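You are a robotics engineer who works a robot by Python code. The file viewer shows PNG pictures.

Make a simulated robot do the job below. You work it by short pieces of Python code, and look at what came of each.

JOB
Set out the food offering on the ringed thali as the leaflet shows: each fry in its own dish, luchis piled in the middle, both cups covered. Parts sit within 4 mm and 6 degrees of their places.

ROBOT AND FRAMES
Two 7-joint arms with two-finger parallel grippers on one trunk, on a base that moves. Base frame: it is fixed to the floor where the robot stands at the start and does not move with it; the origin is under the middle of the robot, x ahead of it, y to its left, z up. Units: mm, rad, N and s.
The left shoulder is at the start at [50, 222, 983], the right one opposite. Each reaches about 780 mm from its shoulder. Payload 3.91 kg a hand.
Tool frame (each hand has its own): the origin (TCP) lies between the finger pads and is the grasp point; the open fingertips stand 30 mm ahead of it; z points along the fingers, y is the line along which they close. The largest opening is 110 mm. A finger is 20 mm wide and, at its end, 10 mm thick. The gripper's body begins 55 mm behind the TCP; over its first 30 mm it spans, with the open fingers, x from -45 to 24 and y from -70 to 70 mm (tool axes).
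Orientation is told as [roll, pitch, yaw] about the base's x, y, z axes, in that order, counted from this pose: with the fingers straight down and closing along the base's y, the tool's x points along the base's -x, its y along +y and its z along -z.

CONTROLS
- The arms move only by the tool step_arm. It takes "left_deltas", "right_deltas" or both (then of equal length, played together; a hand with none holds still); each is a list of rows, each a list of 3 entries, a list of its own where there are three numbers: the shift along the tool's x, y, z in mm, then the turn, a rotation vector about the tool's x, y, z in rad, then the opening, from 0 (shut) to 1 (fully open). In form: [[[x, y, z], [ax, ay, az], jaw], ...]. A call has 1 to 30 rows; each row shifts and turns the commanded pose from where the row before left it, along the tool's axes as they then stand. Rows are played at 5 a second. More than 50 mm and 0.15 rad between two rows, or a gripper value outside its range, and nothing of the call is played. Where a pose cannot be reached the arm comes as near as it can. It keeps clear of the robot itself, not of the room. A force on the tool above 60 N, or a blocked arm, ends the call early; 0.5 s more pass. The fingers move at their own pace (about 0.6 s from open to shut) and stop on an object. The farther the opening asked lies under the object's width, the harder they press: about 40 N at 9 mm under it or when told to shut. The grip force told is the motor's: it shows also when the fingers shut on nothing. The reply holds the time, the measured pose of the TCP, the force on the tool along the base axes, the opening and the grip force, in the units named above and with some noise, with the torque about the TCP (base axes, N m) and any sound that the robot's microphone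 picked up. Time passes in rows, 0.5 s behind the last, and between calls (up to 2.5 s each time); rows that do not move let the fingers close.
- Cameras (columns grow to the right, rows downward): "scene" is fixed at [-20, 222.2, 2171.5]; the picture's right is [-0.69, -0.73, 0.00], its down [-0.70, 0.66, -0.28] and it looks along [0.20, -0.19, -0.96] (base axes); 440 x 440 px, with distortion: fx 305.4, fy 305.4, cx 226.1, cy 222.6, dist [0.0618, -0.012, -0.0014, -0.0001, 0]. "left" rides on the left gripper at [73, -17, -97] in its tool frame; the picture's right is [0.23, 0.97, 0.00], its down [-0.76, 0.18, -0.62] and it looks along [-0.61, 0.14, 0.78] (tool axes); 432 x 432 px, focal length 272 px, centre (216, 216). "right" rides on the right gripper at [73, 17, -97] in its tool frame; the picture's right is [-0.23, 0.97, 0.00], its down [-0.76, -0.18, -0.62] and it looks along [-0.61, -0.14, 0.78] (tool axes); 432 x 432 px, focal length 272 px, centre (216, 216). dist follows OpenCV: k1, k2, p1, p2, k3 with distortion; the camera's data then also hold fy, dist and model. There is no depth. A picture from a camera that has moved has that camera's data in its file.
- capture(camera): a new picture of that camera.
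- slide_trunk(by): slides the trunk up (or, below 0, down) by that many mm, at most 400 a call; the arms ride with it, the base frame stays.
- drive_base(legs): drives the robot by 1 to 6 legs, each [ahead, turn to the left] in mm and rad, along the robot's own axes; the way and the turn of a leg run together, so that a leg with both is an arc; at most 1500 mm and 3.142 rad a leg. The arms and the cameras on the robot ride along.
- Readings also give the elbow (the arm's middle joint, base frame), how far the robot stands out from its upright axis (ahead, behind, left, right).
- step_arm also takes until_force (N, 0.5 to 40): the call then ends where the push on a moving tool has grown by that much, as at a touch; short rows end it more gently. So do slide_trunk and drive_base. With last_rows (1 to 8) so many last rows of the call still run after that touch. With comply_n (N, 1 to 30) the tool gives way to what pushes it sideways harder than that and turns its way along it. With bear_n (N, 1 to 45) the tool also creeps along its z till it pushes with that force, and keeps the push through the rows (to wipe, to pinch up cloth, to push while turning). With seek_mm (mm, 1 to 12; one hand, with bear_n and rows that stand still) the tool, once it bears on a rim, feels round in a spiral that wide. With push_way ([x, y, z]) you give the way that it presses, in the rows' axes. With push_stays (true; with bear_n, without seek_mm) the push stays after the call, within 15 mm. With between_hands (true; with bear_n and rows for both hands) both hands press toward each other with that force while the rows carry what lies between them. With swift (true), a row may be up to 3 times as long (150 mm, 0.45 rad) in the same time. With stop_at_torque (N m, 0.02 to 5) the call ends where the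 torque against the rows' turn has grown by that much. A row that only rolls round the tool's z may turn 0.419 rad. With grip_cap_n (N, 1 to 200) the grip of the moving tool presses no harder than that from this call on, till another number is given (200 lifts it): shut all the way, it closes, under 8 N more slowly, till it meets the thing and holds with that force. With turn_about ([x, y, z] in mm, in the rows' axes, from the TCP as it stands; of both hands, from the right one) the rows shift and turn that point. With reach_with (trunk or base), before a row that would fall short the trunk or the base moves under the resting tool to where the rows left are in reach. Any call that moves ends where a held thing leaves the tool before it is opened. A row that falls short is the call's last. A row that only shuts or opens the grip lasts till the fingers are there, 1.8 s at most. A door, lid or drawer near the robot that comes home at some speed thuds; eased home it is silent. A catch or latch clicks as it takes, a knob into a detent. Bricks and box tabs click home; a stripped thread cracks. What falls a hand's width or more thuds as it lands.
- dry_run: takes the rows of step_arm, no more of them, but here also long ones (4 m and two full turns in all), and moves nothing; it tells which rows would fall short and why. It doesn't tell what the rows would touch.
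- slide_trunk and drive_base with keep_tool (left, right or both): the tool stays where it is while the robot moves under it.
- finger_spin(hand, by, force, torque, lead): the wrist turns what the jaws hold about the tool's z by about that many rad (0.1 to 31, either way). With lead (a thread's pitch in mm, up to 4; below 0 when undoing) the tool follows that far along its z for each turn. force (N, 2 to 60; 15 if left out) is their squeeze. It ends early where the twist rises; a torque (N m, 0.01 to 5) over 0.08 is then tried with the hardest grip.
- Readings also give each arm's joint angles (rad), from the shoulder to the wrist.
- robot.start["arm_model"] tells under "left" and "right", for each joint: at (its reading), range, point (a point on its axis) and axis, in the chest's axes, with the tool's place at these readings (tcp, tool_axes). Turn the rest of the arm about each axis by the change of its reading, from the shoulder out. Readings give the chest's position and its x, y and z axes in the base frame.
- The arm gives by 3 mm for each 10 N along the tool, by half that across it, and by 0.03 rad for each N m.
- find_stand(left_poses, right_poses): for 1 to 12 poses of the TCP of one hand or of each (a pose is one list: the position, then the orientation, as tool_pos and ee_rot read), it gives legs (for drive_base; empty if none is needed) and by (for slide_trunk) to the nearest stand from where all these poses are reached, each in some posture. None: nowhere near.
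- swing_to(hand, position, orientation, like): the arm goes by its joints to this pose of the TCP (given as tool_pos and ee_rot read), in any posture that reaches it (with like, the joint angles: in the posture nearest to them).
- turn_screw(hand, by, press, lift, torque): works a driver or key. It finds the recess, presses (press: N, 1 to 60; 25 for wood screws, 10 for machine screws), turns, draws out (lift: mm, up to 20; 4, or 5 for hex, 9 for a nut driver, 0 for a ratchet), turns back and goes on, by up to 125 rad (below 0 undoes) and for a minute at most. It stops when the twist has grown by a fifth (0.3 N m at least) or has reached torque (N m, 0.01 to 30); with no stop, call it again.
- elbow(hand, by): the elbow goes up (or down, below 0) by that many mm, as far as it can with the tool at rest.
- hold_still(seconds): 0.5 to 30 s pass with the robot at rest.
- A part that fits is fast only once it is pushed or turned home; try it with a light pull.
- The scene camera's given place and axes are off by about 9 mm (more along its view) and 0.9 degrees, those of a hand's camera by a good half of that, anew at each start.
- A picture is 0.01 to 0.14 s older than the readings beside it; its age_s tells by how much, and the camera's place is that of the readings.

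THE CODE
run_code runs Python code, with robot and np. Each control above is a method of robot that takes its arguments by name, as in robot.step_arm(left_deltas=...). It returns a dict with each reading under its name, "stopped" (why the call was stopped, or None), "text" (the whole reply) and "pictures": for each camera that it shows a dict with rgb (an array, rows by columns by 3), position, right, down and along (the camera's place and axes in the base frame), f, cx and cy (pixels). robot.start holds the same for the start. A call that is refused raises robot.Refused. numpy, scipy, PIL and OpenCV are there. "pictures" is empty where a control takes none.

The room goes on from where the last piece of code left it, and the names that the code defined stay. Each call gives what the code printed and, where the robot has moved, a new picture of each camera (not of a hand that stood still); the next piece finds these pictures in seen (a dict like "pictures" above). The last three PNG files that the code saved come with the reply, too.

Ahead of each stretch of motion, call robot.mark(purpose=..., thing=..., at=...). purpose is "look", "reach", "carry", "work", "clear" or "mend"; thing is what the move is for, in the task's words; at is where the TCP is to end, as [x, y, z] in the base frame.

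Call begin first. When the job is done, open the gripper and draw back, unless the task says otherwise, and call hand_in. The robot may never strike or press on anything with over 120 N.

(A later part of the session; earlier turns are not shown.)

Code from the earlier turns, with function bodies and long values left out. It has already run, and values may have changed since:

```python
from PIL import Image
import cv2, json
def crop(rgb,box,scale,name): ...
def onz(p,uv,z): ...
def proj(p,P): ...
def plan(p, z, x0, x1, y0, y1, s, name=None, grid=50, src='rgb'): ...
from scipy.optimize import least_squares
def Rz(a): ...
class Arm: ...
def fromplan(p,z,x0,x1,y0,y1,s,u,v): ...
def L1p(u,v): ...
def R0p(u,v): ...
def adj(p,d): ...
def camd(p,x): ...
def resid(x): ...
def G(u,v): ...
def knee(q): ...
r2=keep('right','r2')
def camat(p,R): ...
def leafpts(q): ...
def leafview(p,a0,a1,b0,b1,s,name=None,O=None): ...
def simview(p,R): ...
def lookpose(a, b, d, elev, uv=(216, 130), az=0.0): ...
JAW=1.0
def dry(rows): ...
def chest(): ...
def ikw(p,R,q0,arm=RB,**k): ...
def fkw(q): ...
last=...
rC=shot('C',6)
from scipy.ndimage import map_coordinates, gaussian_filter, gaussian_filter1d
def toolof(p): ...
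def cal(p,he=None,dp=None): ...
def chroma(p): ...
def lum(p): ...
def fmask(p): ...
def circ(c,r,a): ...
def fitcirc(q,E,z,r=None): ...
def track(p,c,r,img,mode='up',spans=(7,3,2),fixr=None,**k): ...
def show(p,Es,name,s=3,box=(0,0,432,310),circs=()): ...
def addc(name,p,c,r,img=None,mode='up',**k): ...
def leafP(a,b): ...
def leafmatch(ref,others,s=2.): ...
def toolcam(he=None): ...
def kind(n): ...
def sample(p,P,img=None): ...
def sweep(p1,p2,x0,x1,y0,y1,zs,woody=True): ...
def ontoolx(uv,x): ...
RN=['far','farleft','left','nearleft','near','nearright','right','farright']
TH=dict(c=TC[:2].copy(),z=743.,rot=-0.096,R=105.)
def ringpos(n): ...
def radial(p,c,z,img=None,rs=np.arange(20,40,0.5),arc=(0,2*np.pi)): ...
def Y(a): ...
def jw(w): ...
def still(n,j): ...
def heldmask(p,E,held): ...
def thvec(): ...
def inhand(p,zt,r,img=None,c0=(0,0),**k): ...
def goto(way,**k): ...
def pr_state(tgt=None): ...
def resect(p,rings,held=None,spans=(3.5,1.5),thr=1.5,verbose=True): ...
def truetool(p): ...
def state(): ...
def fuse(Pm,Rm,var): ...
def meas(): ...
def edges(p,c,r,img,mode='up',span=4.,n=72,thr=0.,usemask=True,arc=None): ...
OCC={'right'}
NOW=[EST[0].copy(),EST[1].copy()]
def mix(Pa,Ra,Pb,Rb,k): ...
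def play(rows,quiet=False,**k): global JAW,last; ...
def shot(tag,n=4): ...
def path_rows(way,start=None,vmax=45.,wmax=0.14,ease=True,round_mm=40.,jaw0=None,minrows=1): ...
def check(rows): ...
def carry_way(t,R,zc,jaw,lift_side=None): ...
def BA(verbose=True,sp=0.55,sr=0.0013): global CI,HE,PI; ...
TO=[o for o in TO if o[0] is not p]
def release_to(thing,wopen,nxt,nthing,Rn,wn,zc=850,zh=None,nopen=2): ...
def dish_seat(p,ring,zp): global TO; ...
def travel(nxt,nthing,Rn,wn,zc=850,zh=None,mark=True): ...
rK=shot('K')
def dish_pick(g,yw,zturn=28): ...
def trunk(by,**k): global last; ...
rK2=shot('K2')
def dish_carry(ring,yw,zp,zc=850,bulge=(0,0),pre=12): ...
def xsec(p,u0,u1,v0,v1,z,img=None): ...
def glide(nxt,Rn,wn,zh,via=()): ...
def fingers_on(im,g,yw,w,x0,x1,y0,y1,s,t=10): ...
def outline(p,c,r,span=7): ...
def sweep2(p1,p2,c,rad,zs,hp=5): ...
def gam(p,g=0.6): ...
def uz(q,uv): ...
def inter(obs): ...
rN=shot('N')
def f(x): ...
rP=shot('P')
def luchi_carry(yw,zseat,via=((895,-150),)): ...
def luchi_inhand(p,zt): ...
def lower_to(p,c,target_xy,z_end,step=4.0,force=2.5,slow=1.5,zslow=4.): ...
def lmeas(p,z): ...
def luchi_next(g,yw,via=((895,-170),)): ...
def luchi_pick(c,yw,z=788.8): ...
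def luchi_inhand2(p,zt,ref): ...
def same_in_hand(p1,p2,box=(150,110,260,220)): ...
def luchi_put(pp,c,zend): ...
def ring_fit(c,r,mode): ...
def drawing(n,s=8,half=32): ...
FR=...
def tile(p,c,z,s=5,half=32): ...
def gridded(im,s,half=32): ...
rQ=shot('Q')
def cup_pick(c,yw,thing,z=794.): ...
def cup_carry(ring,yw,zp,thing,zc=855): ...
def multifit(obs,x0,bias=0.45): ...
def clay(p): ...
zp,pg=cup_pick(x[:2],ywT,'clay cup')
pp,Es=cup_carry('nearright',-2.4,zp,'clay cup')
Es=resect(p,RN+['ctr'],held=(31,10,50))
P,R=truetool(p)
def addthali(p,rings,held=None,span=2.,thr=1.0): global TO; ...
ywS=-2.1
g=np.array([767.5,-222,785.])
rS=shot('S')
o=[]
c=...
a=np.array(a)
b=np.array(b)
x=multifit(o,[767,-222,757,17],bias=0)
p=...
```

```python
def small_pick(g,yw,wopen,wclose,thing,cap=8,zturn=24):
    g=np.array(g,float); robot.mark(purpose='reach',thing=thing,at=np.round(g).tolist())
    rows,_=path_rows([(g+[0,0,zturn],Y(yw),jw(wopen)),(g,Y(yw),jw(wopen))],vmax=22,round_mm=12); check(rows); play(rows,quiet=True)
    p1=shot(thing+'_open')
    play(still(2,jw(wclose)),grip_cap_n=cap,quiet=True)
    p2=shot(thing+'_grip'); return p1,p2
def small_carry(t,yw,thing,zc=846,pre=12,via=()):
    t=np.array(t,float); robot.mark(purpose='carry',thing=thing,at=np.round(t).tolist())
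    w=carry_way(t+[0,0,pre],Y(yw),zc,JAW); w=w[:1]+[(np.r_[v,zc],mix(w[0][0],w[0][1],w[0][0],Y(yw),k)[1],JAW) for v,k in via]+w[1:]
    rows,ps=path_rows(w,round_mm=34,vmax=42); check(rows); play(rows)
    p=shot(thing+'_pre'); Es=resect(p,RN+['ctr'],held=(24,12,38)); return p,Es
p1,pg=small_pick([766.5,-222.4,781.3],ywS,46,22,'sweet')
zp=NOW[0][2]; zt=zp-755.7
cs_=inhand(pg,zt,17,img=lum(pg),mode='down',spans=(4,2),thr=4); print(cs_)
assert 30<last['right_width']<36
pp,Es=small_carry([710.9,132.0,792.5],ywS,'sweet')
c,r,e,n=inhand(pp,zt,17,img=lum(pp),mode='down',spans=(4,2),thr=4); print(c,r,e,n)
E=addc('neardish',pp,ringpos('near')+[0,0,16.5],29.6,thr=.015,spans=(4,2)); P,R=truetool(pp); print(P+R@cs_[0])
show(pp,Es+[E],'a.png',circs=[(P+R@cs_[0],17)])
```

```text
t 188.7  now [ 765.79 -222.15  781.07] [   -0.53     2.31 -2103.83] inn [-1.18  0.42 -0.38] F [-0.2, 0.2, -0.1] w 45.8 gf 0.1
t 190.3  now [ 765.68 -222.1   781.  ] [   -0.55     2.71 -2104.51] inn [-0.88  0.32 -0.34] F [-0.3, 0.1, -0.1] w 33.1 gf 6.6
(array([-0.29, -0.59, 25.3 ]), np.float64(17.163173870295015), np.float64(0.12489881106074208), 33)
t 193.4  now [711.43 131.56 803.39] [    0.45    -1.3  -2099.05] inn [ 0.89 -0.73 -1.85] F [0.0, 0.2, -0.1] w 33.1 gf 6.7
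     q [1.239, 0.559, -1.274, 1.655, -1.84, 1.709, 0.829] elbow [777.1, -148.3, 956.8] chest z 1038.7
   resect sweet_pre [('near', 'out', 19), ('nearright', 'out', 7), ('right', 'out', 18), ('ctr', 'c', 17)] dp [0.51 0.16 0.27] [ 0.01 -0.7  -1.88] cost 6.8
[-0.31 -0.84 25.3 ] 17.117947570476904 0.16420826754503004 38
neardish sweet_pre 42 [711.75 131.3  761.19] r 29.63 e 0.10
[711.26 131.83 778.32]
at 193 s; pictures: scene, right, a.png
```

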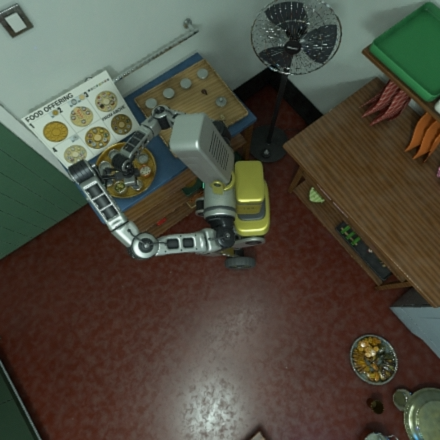

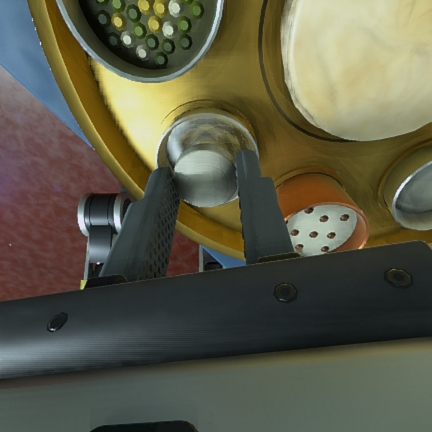

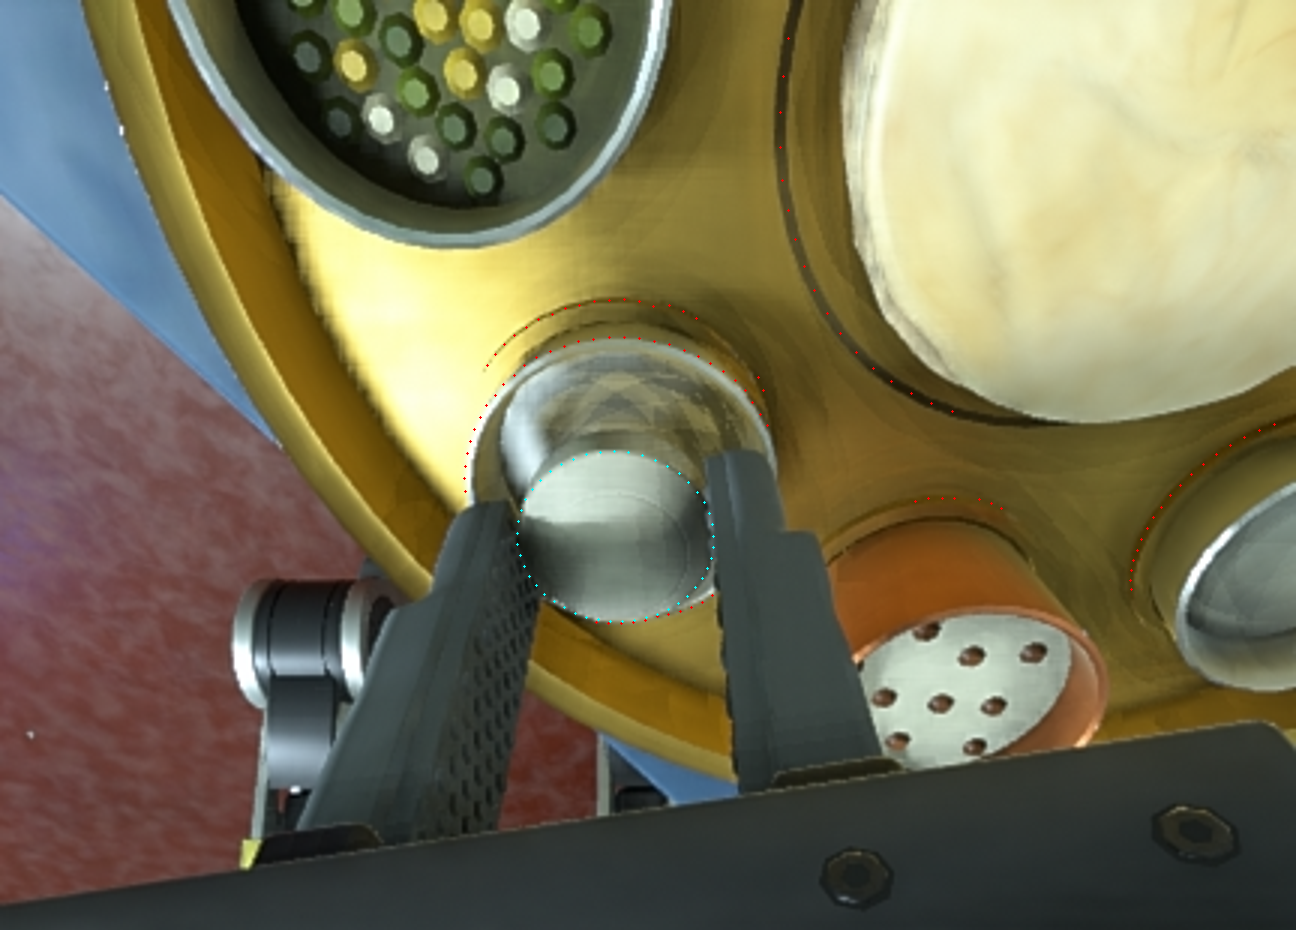

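```python
lower_to(pp,np.array([-0.3,-0.4,zt]),[711.2,131.8],792.0,force=2.5,zslow=3)
pa=shot('sweet_low'); resect(pa,RN+['ctr'],held=(24,12,38),verbose=False); print(truetool(pa)[0])
p0,Rs=state(); robot.mark(purpose='clear',thing='sweet',at=np.round(p0+[0,0,55]).tolist())
play(still(2,jw(44)),quiet=True)
pb=shot('sweet_rel'); Es=resect(pb,RN+['ctr'],held=(24,12,38),verbose=False)
E,c,r,e=track(pb,[711.2,131.8,756.3],17,lum(pb),'down',spans=(5,2),thr=3); print('sweet',c,r,e,len(E),ringpos('near'))
crop(pb['rgb'],(130,80,290,230),6,'a.png'); plan(cal(pb),756.3,671,751,92,172,10,'b.png',10)
```

```text
off [ 0.22 -0.08]
t 194.8  now [711.12 132.46 792.85] [   -0.06    -0.24 -2099.69] inn [0.37 0.94 0.72] F [1.2, -0.3, 2.6] w 33.1 gf 6.6
[711.45 132.94 793.77]
t 195.6  now [711.12 132.63 792.96] [   -0.07     0.13 -2099.04] inn [0.21 0.84 0.61] F [-0.2, 0.7, 2.6] w 43.7 gf 0.0
sweet [709.7  132.48 756.3 ] 17.30460318583648 0.13504725302499665 51 [711.04 132.22 744.69]
at 196 s; pictures: scene, right, a.png, b.png
```

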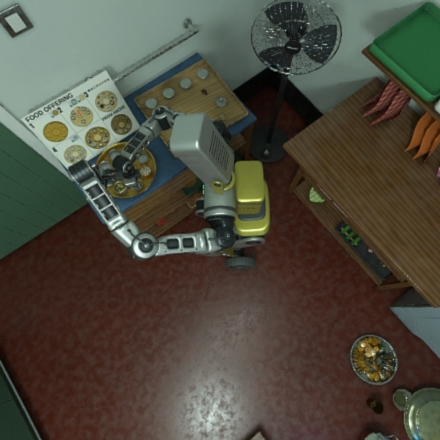

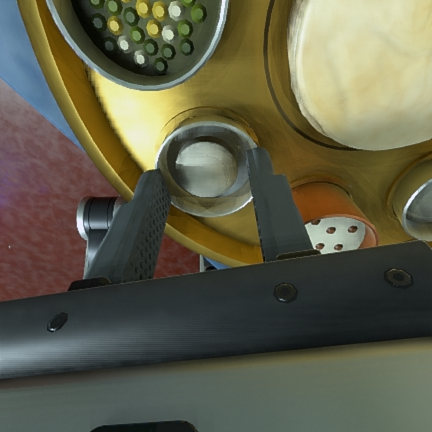

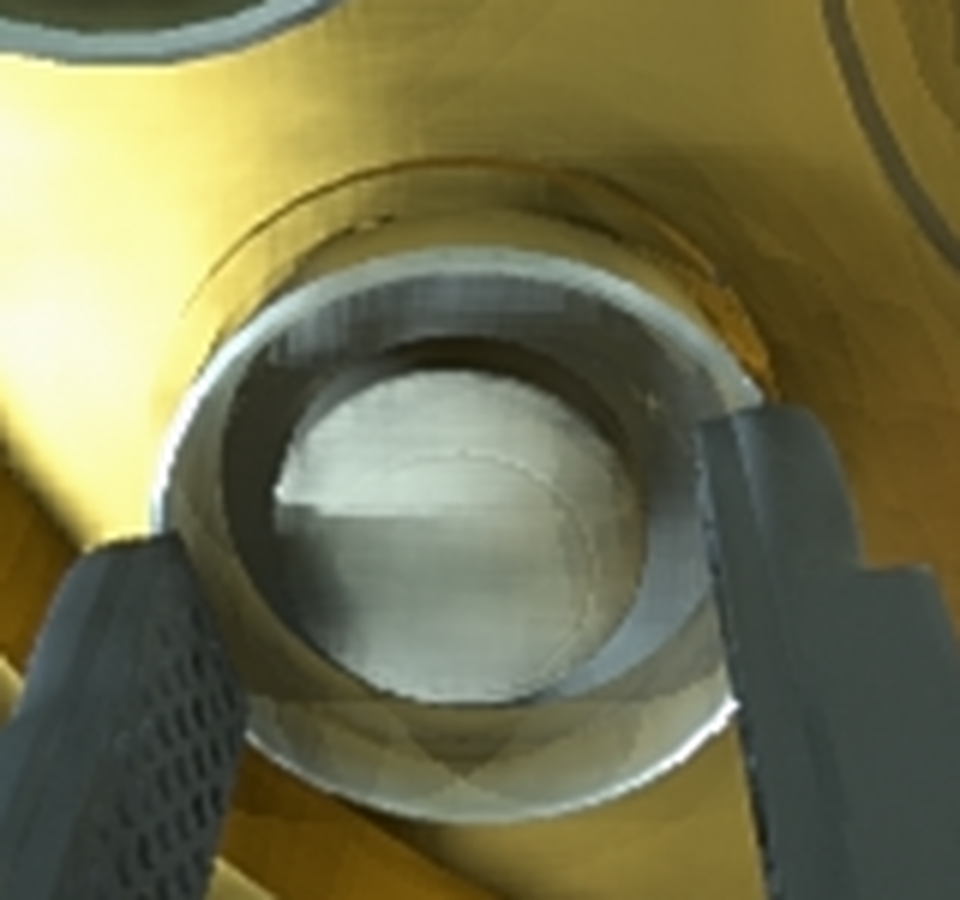

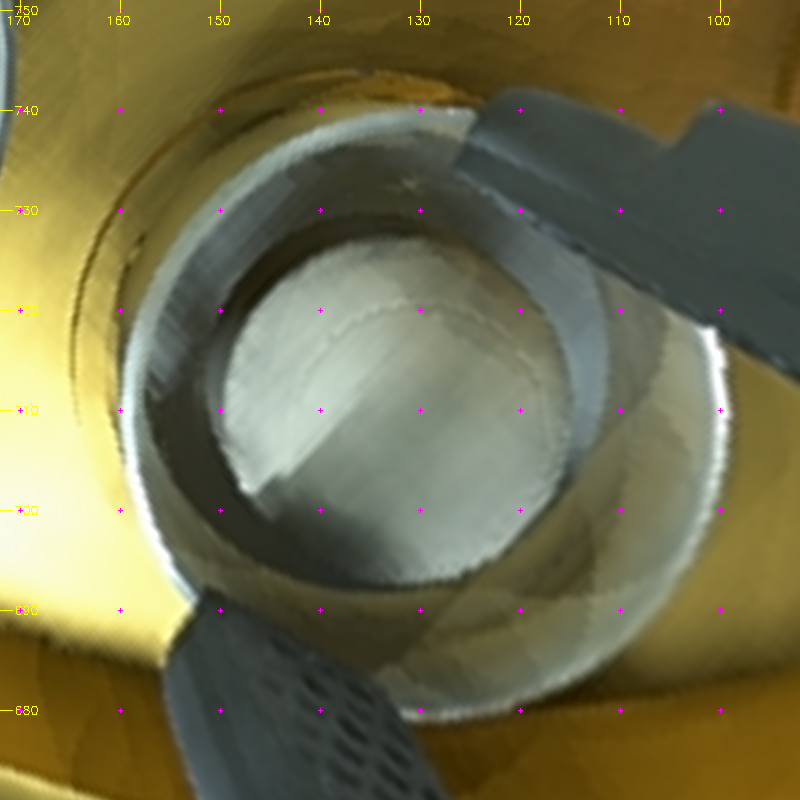

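```python
travel([931.5,-255,781],'green fry',Y(np.radians(-57)),40,zc=848,zh=836)
rT=shot('T')
def colscore(rgb,n):
    f=rgb.astype(float)+4; R_,G_,B_=f[...,0],f[...,1],f[...,2]
    return {'green':np.log(G_/R_)+0.0,'red':np.log(R_/G_)-0.45,'yellow':np.log(R_/B_)-0.95,'purple':np.log(R_/G_)-0.22}[n]
def seg(p,n,c,z=754,half=30,s=4,thr=0.):
    im=plan(cal(p),z,c[0]-half,c[0]+half,c[1]-half,c[1]+half,s,None,0)
    q=dict(cal(p)); q['rgb']=np.repeat(((1-fmask(p))*255)[...,None],3,2).astype(np.uint8); valid=plan(q,z,c[0]-half,c[0]+half,c[1]-half,c[1]+half,s,None,0)[...,0]>200
    sc=cv2.GaussianBlur(colscore(im,n),(0,0),1.2); m=((sc>thr)&valid).astype(np.uint8)
    m=cv2.morphologyEx(m,cv2.MORPH_OPEN,np.ones((5,5),np.uint8)); k,lab,st,cen=cv2.connectedComponentsWithStats(m)
    if k<2: return im,m,valid
    j=1+np.argmax(st[1:,4]/(1+np.linalg.norm(cen[1:]-half*s,axis=1)/40)); m=(lab==j).astype(np.uint8)
    m=cv2.morphologyEx(m,cv2.MORPH_CLOSE,cv2.getStructuringElement(cv2.MORPH_ELLIPSE,(15,15)))
    cs2,_=cv2.findContours(m,cv2.RETR_EXTERNAL,cv2.CHAIN_APPROX_NONE); cv2.drawContours(m,cs2,-1,1,-1)
    return im,m,valid
def hull3(views,n,c,z0=746.,z1=770.,half=30,s=4,segs=None,zs=754):
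    xs=np.arange(-26,26.01,0.4); zz=np.arange(z0+0.4,z1,0.8)
    X,Yy,Z=np.meshgrid(c[0]-xs,c[1]-xs,zz,indexing='ij'); occ=np.ones(X.shape,bool); ims=[]
    for i,p in enumerate(views):
        im,m,valid=seg(p,n,c,zs,half,s) if segs is None or segs[i] is None else segs[i]
        o=cal(p)['position']; k=(zs-o[2])/(Z-o[2]); u=((c[1]+half)-(o[1]+(Yy-o[1])*k))*s; v=((c[0]+half)-(o[0]+(X-o[0])*k))*s
        ins=(u>=0)&(v>=0)&(u<m.shape[1])&(v<m.shape[0]); ui=np.clip(u.astype(int),0,m.shape[1]-1); vi=np.clip(v.astype(int),0,m.shape[0]-1)
        occ&=np.where(ins,(cv2.dilate(m,np.ones((3,3),np.uint8))[vi,ui]>0)|~valid[vi,ui],not valid.all())
        im=np.ascontiguousarray(im); cv2.drawContours(im,cv2.findContours(m,cv2.RETR_EXTERNAL,cv2.CHAIN_APPROX_NONE)[0],-1,(255,255,255),1); cv2.putText(im,p['tag'],(3,12),0,0.45,(255,255,0),1); ims.append(im[:2*half*s-1,:2*half*s-1])
    return occ,xs,zz,np.hstack(ims)
def dmask(n,s=5):
    im=drawing(FR[n]['ring'],s).astype(float); g_=im.mean(2); W=im.shape[0]
    # flood the dish's floor from outside, up to the middle of the black outline
    a=np.linspace(0,2*np.pi,120,endpoint=False); rr=np.arange(4,23.5,0.1); P=[]
    for t in a:
        u=W/2-np.sin(t)*rr*s-.5; v=W/2-np.cos(t)*rr*s-.5; b=map_coordinates(im[...,2],[v,u],order=1); L=map_coordinates(g_,[v,u],order=1)
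        j=np.where(b>0.5*(np.percentile(b,92)+b.min()))[0]; j=j[j>np.argmin(b[:int(np.argmax(gaussian_filter1d(b,8,order=1)))+1])]
        P.append((rr[j[0]]-0.7)*np.array([np.cos(t),np.sin(t)]))
    return np.array(P)
def toppts(occ,xs,c):
    m=occ.any(2).astype(np.uint8); cc=max(cv2.findContours(m,cv2.RETR_EXTERNAL,cv2.CHAIN_APPROX_NONE)[0],key=len)[:,0]
    return np.stack([c[0]-xs[cc[:,1]],c[1]-xs[cc[:,0]]],1)
from scipy.spatial import cKDTree
def R2(a): return Rz(a)[:2,:2]
def match(D,T,angs=np.radians(np.arange(-180,180,15))):
    """find a,t so that R(a) D + t lies on T"""
    tr=cKDTree(T); out=[]
    for a0 in angs:
        f=lambda x:tr.query(D@R2(x[0]).T+x[1:])[0]
        s=least_squares(f,np.r_[a0,T.mean(0)-R2(a0)@D.mean(0)],loss='soft_l1',f_scale=0.7,x_scale=[.05,1,1],diff_step=None)
        a=(np.degrees(s.x[0])+180)%360-180
        if not any(abs((a-o[1]+180)%360-180)<4 and o[0]<=np.sqrt(np.mean(s.fun**2)) for o in out): out=[o for o in out if abs((a-o[1]+180)%360-180)>=4]+[(np.sqrt(np.mean(s.fun**2)),a,s.x[1:])]
    return sorted(out,key=lambda o:o[0])
def hullpic(occ,xs,zz,c,D,a,t,s=10):
    hm=np.where(occ.any(2),zz[occ.shape[2]-1-np.argmax(occ[:,:,::-1],2)]-746,0); im=cv2.applyColorMap(np.clip(hm*11,0,255).astype(np.uint8),cv2.COLORMAP_VIRIDIS)[...,::-1]; im=cv2.resize(im,None,fx=4,fy=4,interpolation=cv2.INTER_NEAREST)
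    for x_,y_ in D@R2(np.radians(a)).T+t: cv2.circle(im,(int((c[1]+26.2-y_)*10),int((c[0]+26.2-x_)*10)),2,(255,0,0),-1)
    print('hull top %.1f'%(hm.max()+746)); return im
DO={n:dmask(n) for n in('green','yellow','red','purple','pale')}
ims=[]
for n in DO:
    im=np.ascontiguousarray(drawing(FR[n]['ring'],4.2))
    for x_,y_ in DO[n]: cv2.circle(im,(int((32-y_)*4.2),int((32-x_)*4.2)),1,(255,0,255),-1)
    ims.append(im)
Image.fromarray(np.hstack(ims)).save('a.png')
c=[931.5,-255]; occ,xs,zz,vis=hull3([r2,rC,rN,rP,rQ,rT],'green',c); Image.fromarray(vis).save('b.png')
M=match(DO['green'],toppts(occ,xs,c)); print(M[:3]); Image.fromarray(hullpic(occ,xs,zz,c,DO['green'],*M[0][1:])).save('c.png')
```

```text
t 199.1  now [ 930.52 -255.01  835.98] [   1.42   -2.59 -998.59] inn [-1.63 -0.01 -0.04] F [0.1, 0.0, -0.1] w 39.7 gf 0.0
     q [1.07, 1.702, -1.166, 1.663, -1.52, 1.471, -1.333] elbow [716.8, -447.1, 1049.4] chest z 1035.6
[(np.float64(0.6939282644741336), np.float64(-57.28885008093391), array([ 931.08, -257.27])), (np.float64(0.7374968514780844), np.float64(122.96877262331179), array([ 931.28, -257.27]))]
hull top 769.6
at 199 s; pictures: scene, right, a.png, b.png, c.png
```

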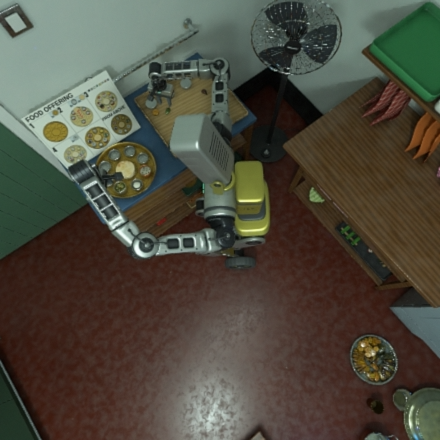

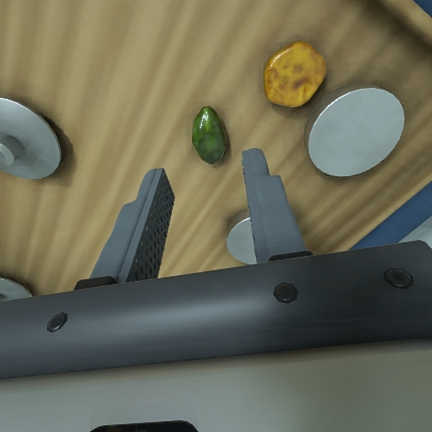

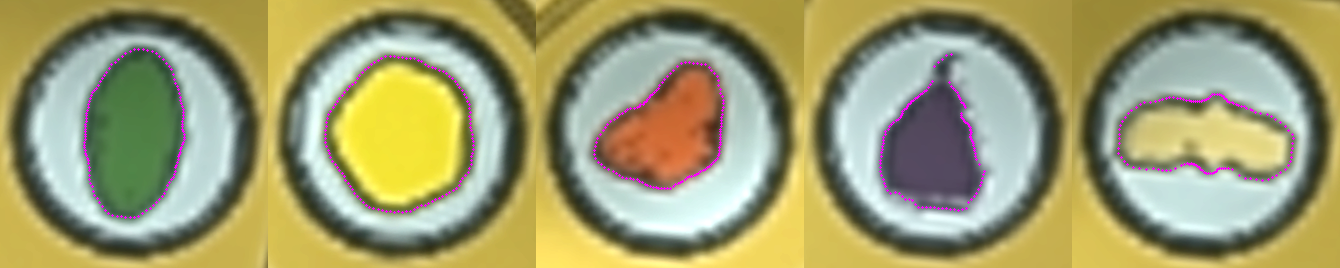

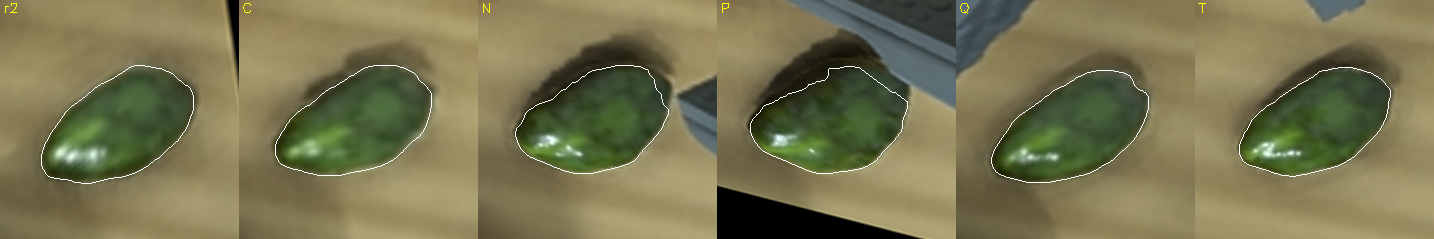

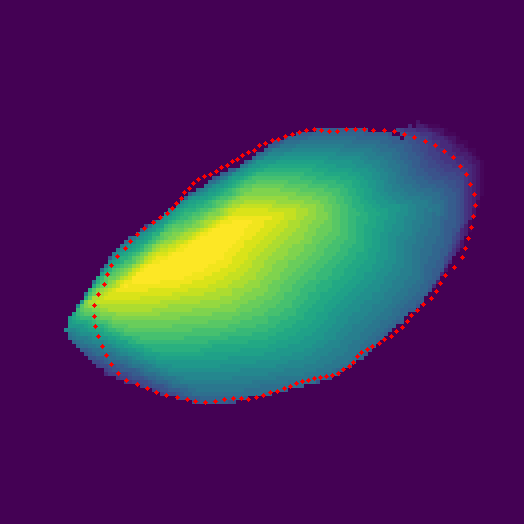

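```python
def gtile(p,c,z,s,half,g=0.6):
    q=dict(p); q['rgb']=gam(p,g); return tile(q,c,z,s,half)
Image.fromarray(np.vstack([np.hstack([gridded(gtile(p,[931.5,-256],750,8,30),8,30) for p in ps]) for ps in((r2,rQ,rT),(rC,rN,rP))])).save('a.png')
```

```text
at 199 s; pictures: a.png
```

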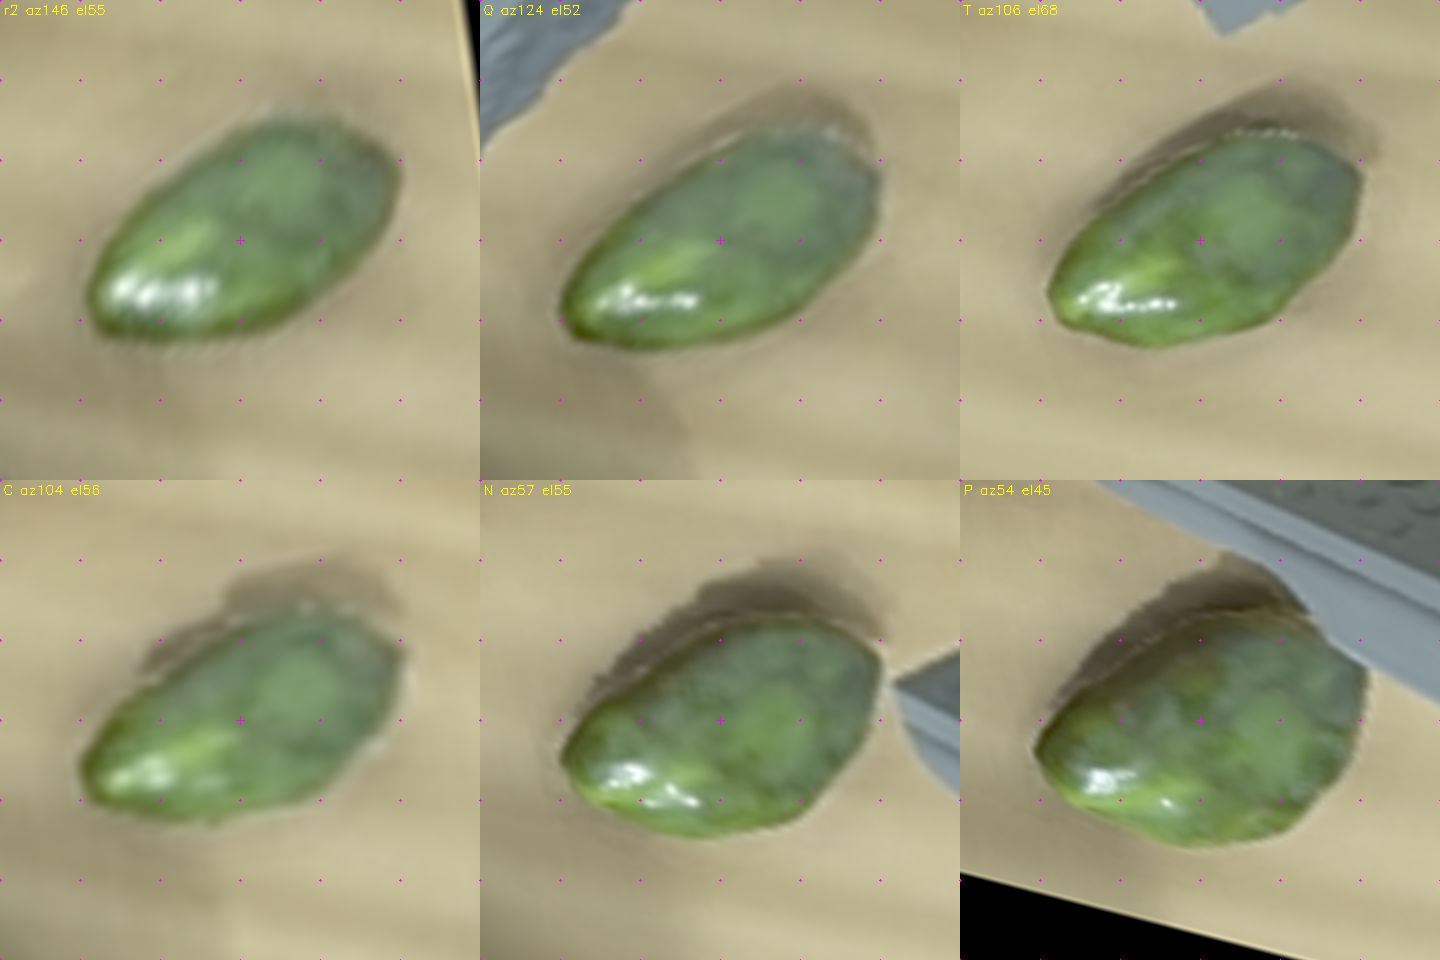

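```python
def segpts(p,n,c,z=754,half=30,s=4,thr=0.):
    im,m,valid=seg(p,n,c,z,half,s,thr); cc=max(cv2.findContours(m,cv2.RETR_EXTERNAL,cv2.CHAIN_APPROX_NONE)[0],key=len)[:,0][::4]
    ok=cv2.erode(valid.astype(np.uint8),np.ones((9,9),np.uint8))[cc[:,1],cc[:,0]]>0; cc=cc[ok]
    return proj(cal(p),np.stack([c[0]+half-(cc[:,1]+.5)/s,c[1]+half-(cc[:,0]+.5)/s,np.full(len(cc),z)],1))
def body(D,x,zb):
    """x: a, tx, ty, ze (widest), zt (top), grow"""
    Dn=D*(1+x[5]/np.linalg.norm(D,axis=1,keepdims=True)); L=[]
    for f in(0,.5,1): L.append(np.c_[Dn*(1-0.12*(1-f)*np.clip(x[3]/5,0,1)),np.full(len(D),zb+x[3]*f)])
    for ph in np.radians([15,30,45,60,75]): L.append(np.c_[Dn*np.cos(ph),np.full(len(D),zb+x[3]+(x[4]-x[3])*np.sin(ph))])
    P=np.vstack(L); P[:,:2]=P[:,:2]@R2(x[0]).T+x[1:3]; return P
def sd_hull(uv,pts):
    h=cv2.convexHull(uv.astype(np.float32))[:,0].astype(float); e=np.roll(h,-1,0)-h; ln=np.linalg.norm(e,axis=1); k=ln>1e-6; h,e,ln=h[k],e[k],ln[k]
    n=np.stack([e[:,1],-e[:,0]],1)/ln[:,None]; n*=np.sign(((h-h.mean(0))*n).sum(1))[:,None]
    return ((pts[:,None]-h[None])*n[None]).sum(2).max(1)
def convexify(E):
    return E[sd_hull(E,E)>-0.6]
def fitbody(D,obs,x0,zb=746.2,fix=None,verbose=True):
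    def f(y):
        x=y if fix is None else np.r_[y,fix]; P=body(D,x,zb); r=[]
        for p,E in obs:
            q=cal(p); r.append(sd_hull(proj(q,P),E)*np.linalg.norm(P[0]-q['position'])/272/np.sqrt(len(E)/30))
        r.append([(x[5]+0.3)*2,(x[3]-x0[3])/8,(x[4]-x0[4])/8]); return np.concatenate(r)
    y0=np.array(x0,float) if fix is None else np.array(x0[:3],float)
    s=least_squares(f,y0,loss='soft_l1',f_scale=0.4,x_scale=[.05,1,1,1,1,1][:len(y0)],diff_step=None,jac=lambda y:np.stack([(f(y+d)-f(y-d))/(2*d.sum()) for d in np.diag([.004,.08,.08,.1,.1,.05][:len(y)])],1))
    x=s.x if fix is None else np.r_[s.x,fix]
    if verbose: print('a %.1f deg'%np.degrees(x[0]),'t',x[1:3],'ze,zt,grow',x[3:],'rms %.2f'%np.sqrt(np.mean(s.fun**2)))
    return x
def showbody(D,x,views,name,zb=746.2,s=7,half=28,obs=()):
    ims=[]
    for p in views:
        z=zb+6; im=np.ascontiguousarray(gtile(p,x[1:3],z,s,half)); q=cal(p); P=onz(q,proj(q,body(D,x,zb)),z)
        to=lambda P:np.stack([(x[2]+half-P[:,1])*s,(x[1]+half-P[:,0])*s],1)
        cv2.polylines(im,[cv2.convexHull(to(P).astype(np.int32))],True,(255,0,0),1)
        for pp_,E in obs:
            if pp_ is p:
                for u,v in to(onz(q,E,z)): cv2.circle(im,(int(u),int(v)),1,(0,0,255),-1)
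        ims.append(im)
    n=3; ims+= [np.zeros_like(ims[0])]*(-len(ims)%n if len(ims)>n else 0)
    Image.fromarray(np.vstack([np.hstack(ims[i:i+n]) for i in range(0,len(ims),n)])).save(name)
c=[931.5,-255]; obs=[(p,segpts(p,'green',c,thr=-0.015)) for p in(r2,rC,rQ,rT)]
for a in(-57,123): xg=fitbody(DO['green'],obs,[np.radians(a),931.5,-257,2,13,0])
xg=fitbody(DO['green'],obs,[np.radians(-57),931.5,-257,2,13,0])
for o in obs: fitbody(DO['green'],[o],xg,fix=xg[3:])
showbody(DO['green'],xg,[r2,rQ,rT,rC,rN,rP],'a.png',obs=obs)
```

```text
a -56.6 deg t [ 930.55 -255.68] ze,zt,grow [ 5.86 15.35 -0.16] rms 0.42
a 123.5 deg t [ 930.86 -255.79] ze,zt,grow [ 6.69 11.33 -0.07] rms 0.42
a -56.6 deg t [ 930.55 -255.68] ze,zt,grow [ 5.86 15.35 -0.16] rms 0.42
a -57.4 deg t [ 930.77 -255.6 ] ze,zt,grow [ 5.86 15.35 -0.16] rms 0.44
a -55.7 deg t [ 930.83 -255.67] ze,zt,grow [ 5.86 15.35 -0.16] rms 0.34
a -56.6 deg t [ 929.84 -255.46] ze,zt,grow [ 5.86 15.35 -0.16] rms 0.31
a -56.5 deg t [ 930.73 -256.09] ze,zt,grow [ 5.86 15.35 -0.16] rms 0.33
at 199 s; pictures: a.png
```

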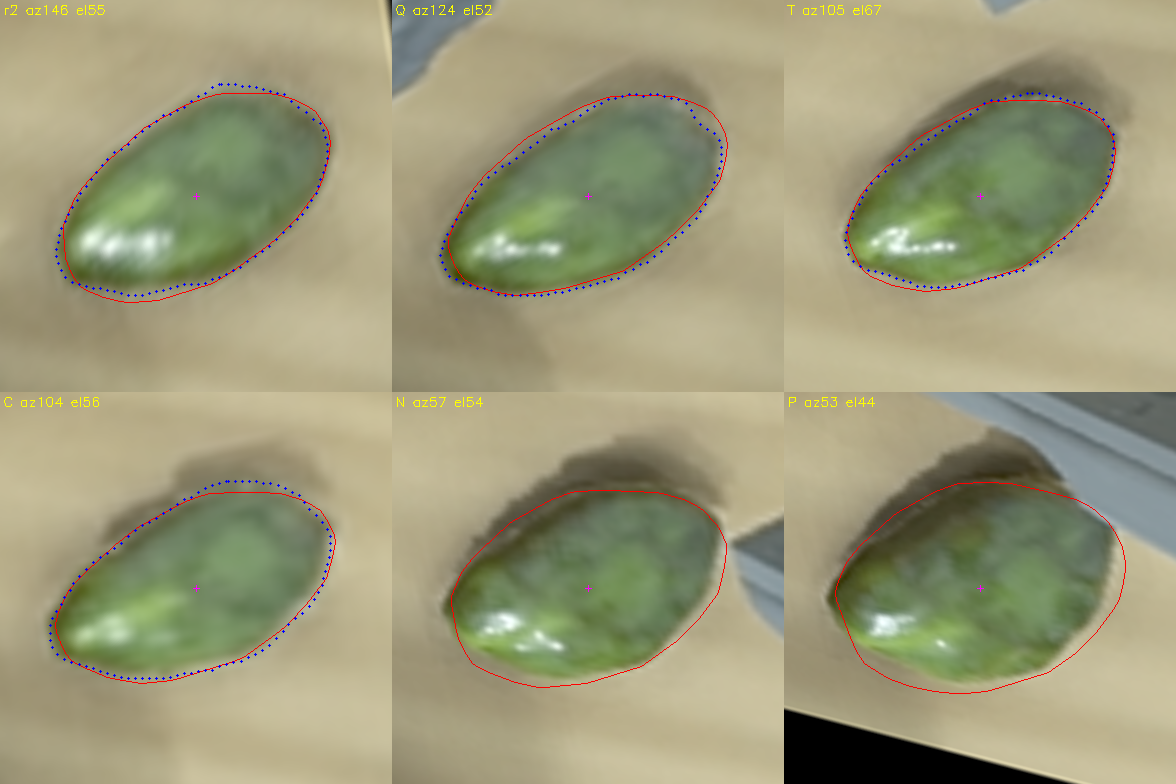

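```python
def manual(p,pts,org,c,z,s,half):
    pts=np.array(pts,float)-org; return proj(cal(p),np.stack([c[0]+half-pts[:,1]/s,c[1]+half-pts[:,0]/s,np.full(len(pts),z)],1))
oN=manual(rN,[(562,758),(590,712),(640,672),(690,635),(740,615),(800,615),(850,632),(880,662),(878,715),(850,770),(805,815),(750,832),(690,838),(620,815),(580,790)],(480,480),[931.5,-256],750,8,30)
oP=manual(rP,[(1036,748),(1075,705),(1130,655),(1185,618),(1250,607),(1310,620),(1365,670),(1365,720),(1345,770),(1290,828),(1200,848),(1120,822),(1065,790)],(960,480),[931.5,-256],750,8,30)
obs2=obs+[(rN,oN),(rP,oP)]
for a in(-57,123): xg=fitbody(DO['green'],obs2,[np.radians(a),931.5,-257,1,14,0])
xg=fitbody(DO['green'],obs2,[np.radians(-57),931.5,-257,1,14,0])
showbody(DO['green'],xg,[r2,rQ,rT,rC,rN,rP],'a.png',obs=obs2)
D=DO['green']; print(D.mean(0),np.ptp(D@R2(TH['rot']),axis=0))
```

```text
a -56.1 deg t [ 930.96 -256.22] ze,zt,grow [ 4.43 14.45 -0.08] rms 0.59
a 123.7 deg t [ 931.28 -256.38] ze,zt,grow [ 4.13 14.81 -0.09] rms 0.58
a -56.1 deg t [ 930.96 -256.22] ze,zt,grow [ 4.43 14.45 -0.08] rms 0.59
[0.07 0.05] [40.2  23.88]
at 199 s; pictures: a.png
```

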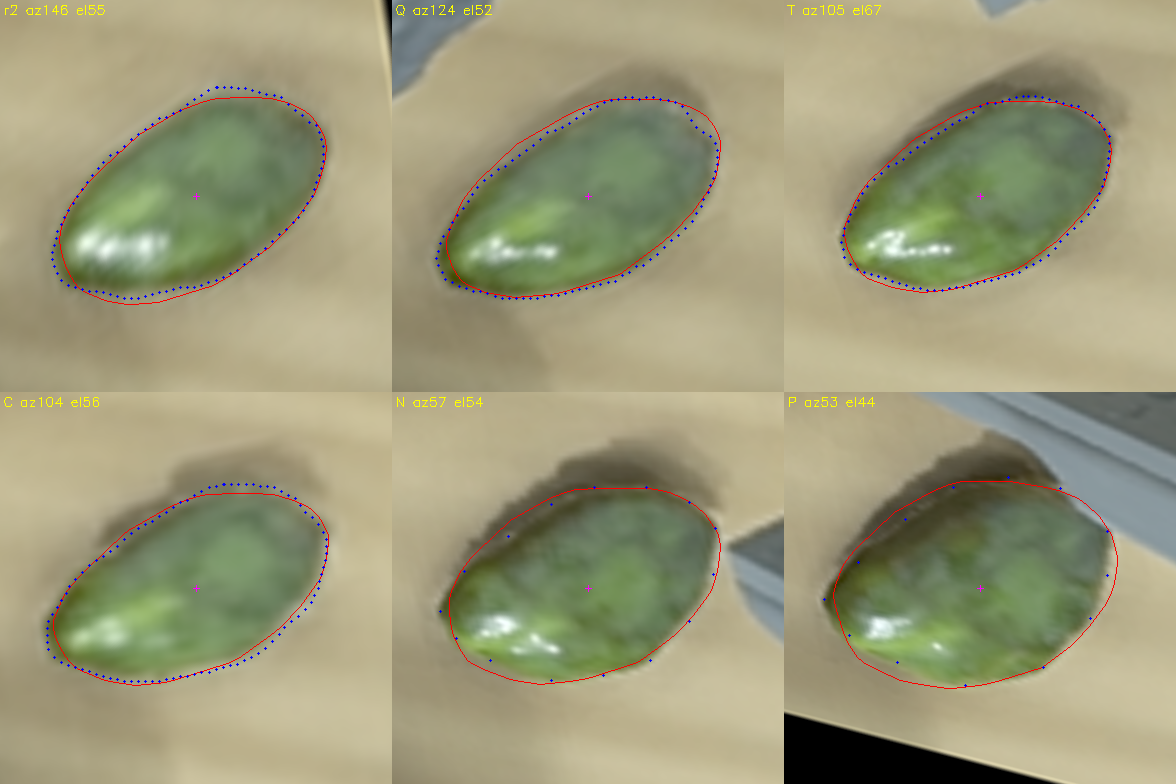

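```python
ywG=np.radians(-62.2)
p1,pg=small_pick([931.0,-256.3,778.0],ywG,35,10,'green fry')
zp=NOW[0][2]
assert 18<last['right_width']<26
Image.fromarray(np.hstack([np.array(Image.fromarray(gam(p,0.7)).crop((150,115,270,235)).resize((600,600),Image.LANCZOS)) for p in(p1,pg)])).save('b.png')
for p in(p1,pg):
    try: fitbody(DO['green'],[(p,segpts(p,'green',[931,-256.3],thr=-0.015))],xg,fix=xg[3:])
    except Exception as e: print(e)
```

```text
t 200.6  now [ 931.36 -256.34  778.32] [   -2.25    -0.38 -1086.44] inn [ 0.6  -0.07  0.54] F [0.8, -0.3, 0.3] w 34.5 gf 0.0
t 202.0  now [ 931.39 -256.34  778.44] [   -2.59    -0.44 -1086.57] inn [ 0.41 -0.05  0.5 ] F [-0.1, 0.5, 0.5] w 22.2 gf 8.3
a -58.1 deg t [ 931.36 -256.32] ze,zt,grow [ 4.43 14.45 -0.08] rms 0.65
a -48.5 deg t [ 934.02 -256.32] ze,zt,grow [ 4.43 14.45 -0.08] rms 3.74
at 202 s; pictures: scene, right, b.png
```

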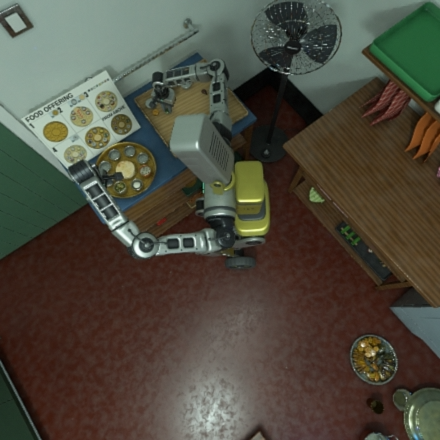

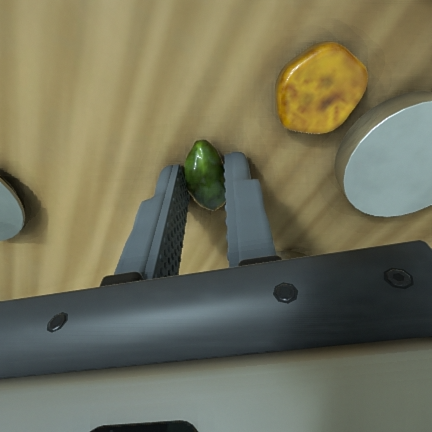

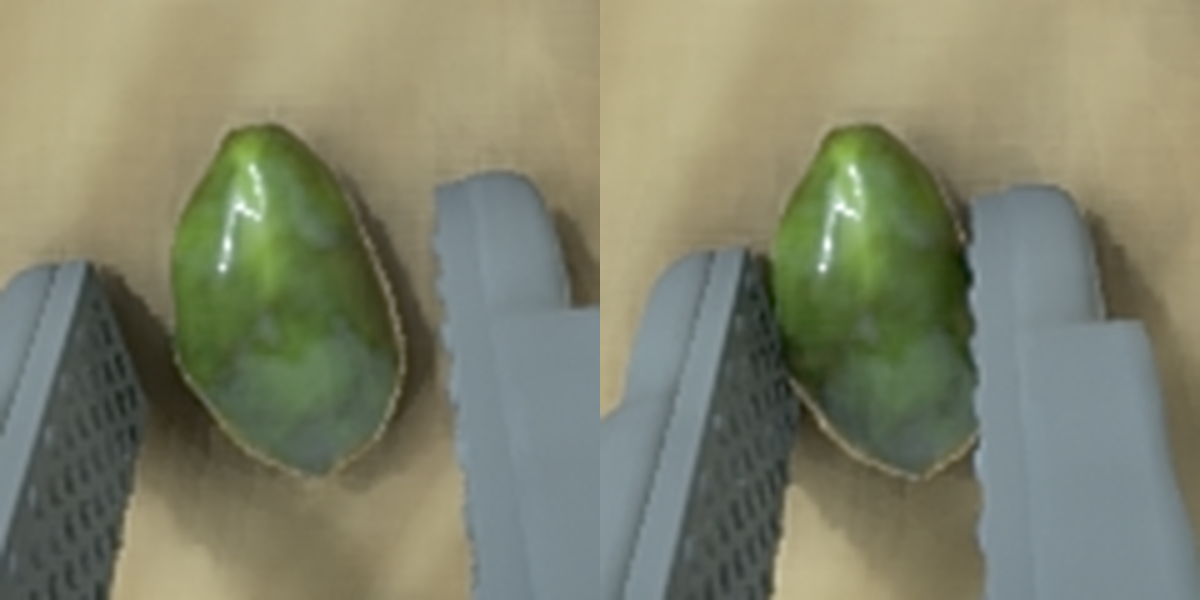

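```python
Pg,Rg=NOW; cG=Rg.T@(np.r_[931.1,-256.3,750]-Pg); print(cG)
ywp=ywG+np.radians(56.8)
pp,Es=small_carry([803.3,19.8,778.5],ywp,'green fry',pre=22)
E=addc('rightdish',pp,ringpos('right')+[0,0,16.8],29.6,thr=.015,spans=(4,2)); P,R=truetool(pp); print(P+R@cG,same_in_hand(pg,pp,(178,132,232,218)))
show(pp,Es+[E],'a.png')
```

```text
[ 0.19 -0.17 28.44]
t 205.0  now [803.15  19.92 800.98] [  2.19  -0.38 -90.99] inn [-0.25  0.2   0.81] F [0.0, 0.5, 0.3] w 22.2 gf 7.8
     q [1.201, 0.983, -1.248, 1.801, -1.766, 1.623, -1.435] elbow [795.8, -267.1, 979.1] chest z 1036.9
   resect green fry_pre [('far', 'out', 11), ('right', 'out', 20), ('ctr', 'c', 25)] dp [-0.18 -0.5  -0.02] [-0.09 -0.82  1.08] cost 6.1
rightdish green fry_pre 36 [803.77  20.16 761.49] r 29.73 e 0.13
[802.91  19.4  772.59] (np.int64(1), np.int64(0), 0.7)
at 205 s; pictures: scene, right, a.png
```

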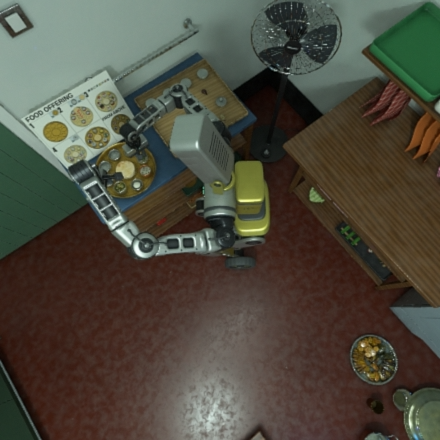

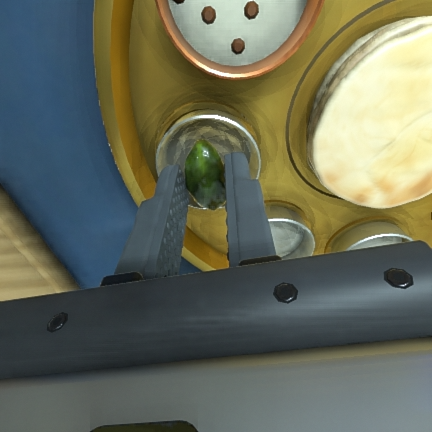

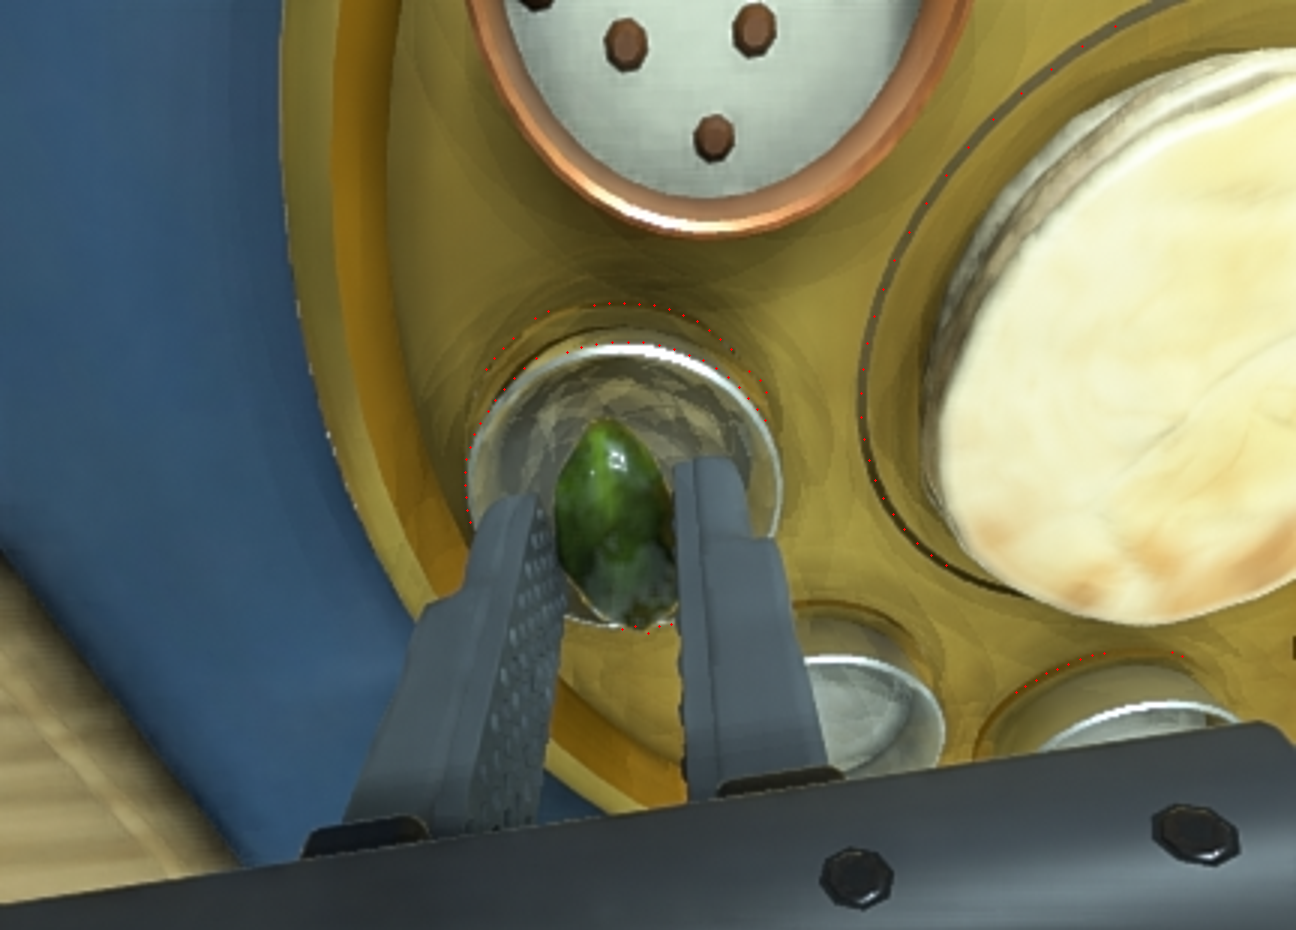

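```python
lower_to(pp,np.array([0.1,-0.3,28.]),[803.5,20.1],777.3,force=2.5,step=4.5,zslow=4)
pa=shot('green_low'); resect(pa,RN+['ctr'],held=(24,12,38),verbose=False); print(truetool(pa)[0])
crop(gam(pa,0.7),(130,90,290,240),5,'a.png')
```

```text
off [-0.52 -0.85]
t 206.6 STOPPED: stopped in row 6 (right hand): the force on the tool changed by as much as was asked; the commanded pose now lies on the row's line, as far along as the tool got now [803.68  20.96 785.62] [  4.24  -2.01 -90.74] inn [-0.08  0.27  8.65] F [0.6, 0.1, 0.4] w 22.2 gf 8.1
    ["stopped in row 6 (right hand): the force on the tool changed by as much as was asked; the commanded pose now lies on the row's line, as far along as the tool got"]
[804.07  20.66 784.7 ]
at 207 s; pictures: scene, right, a.png
```

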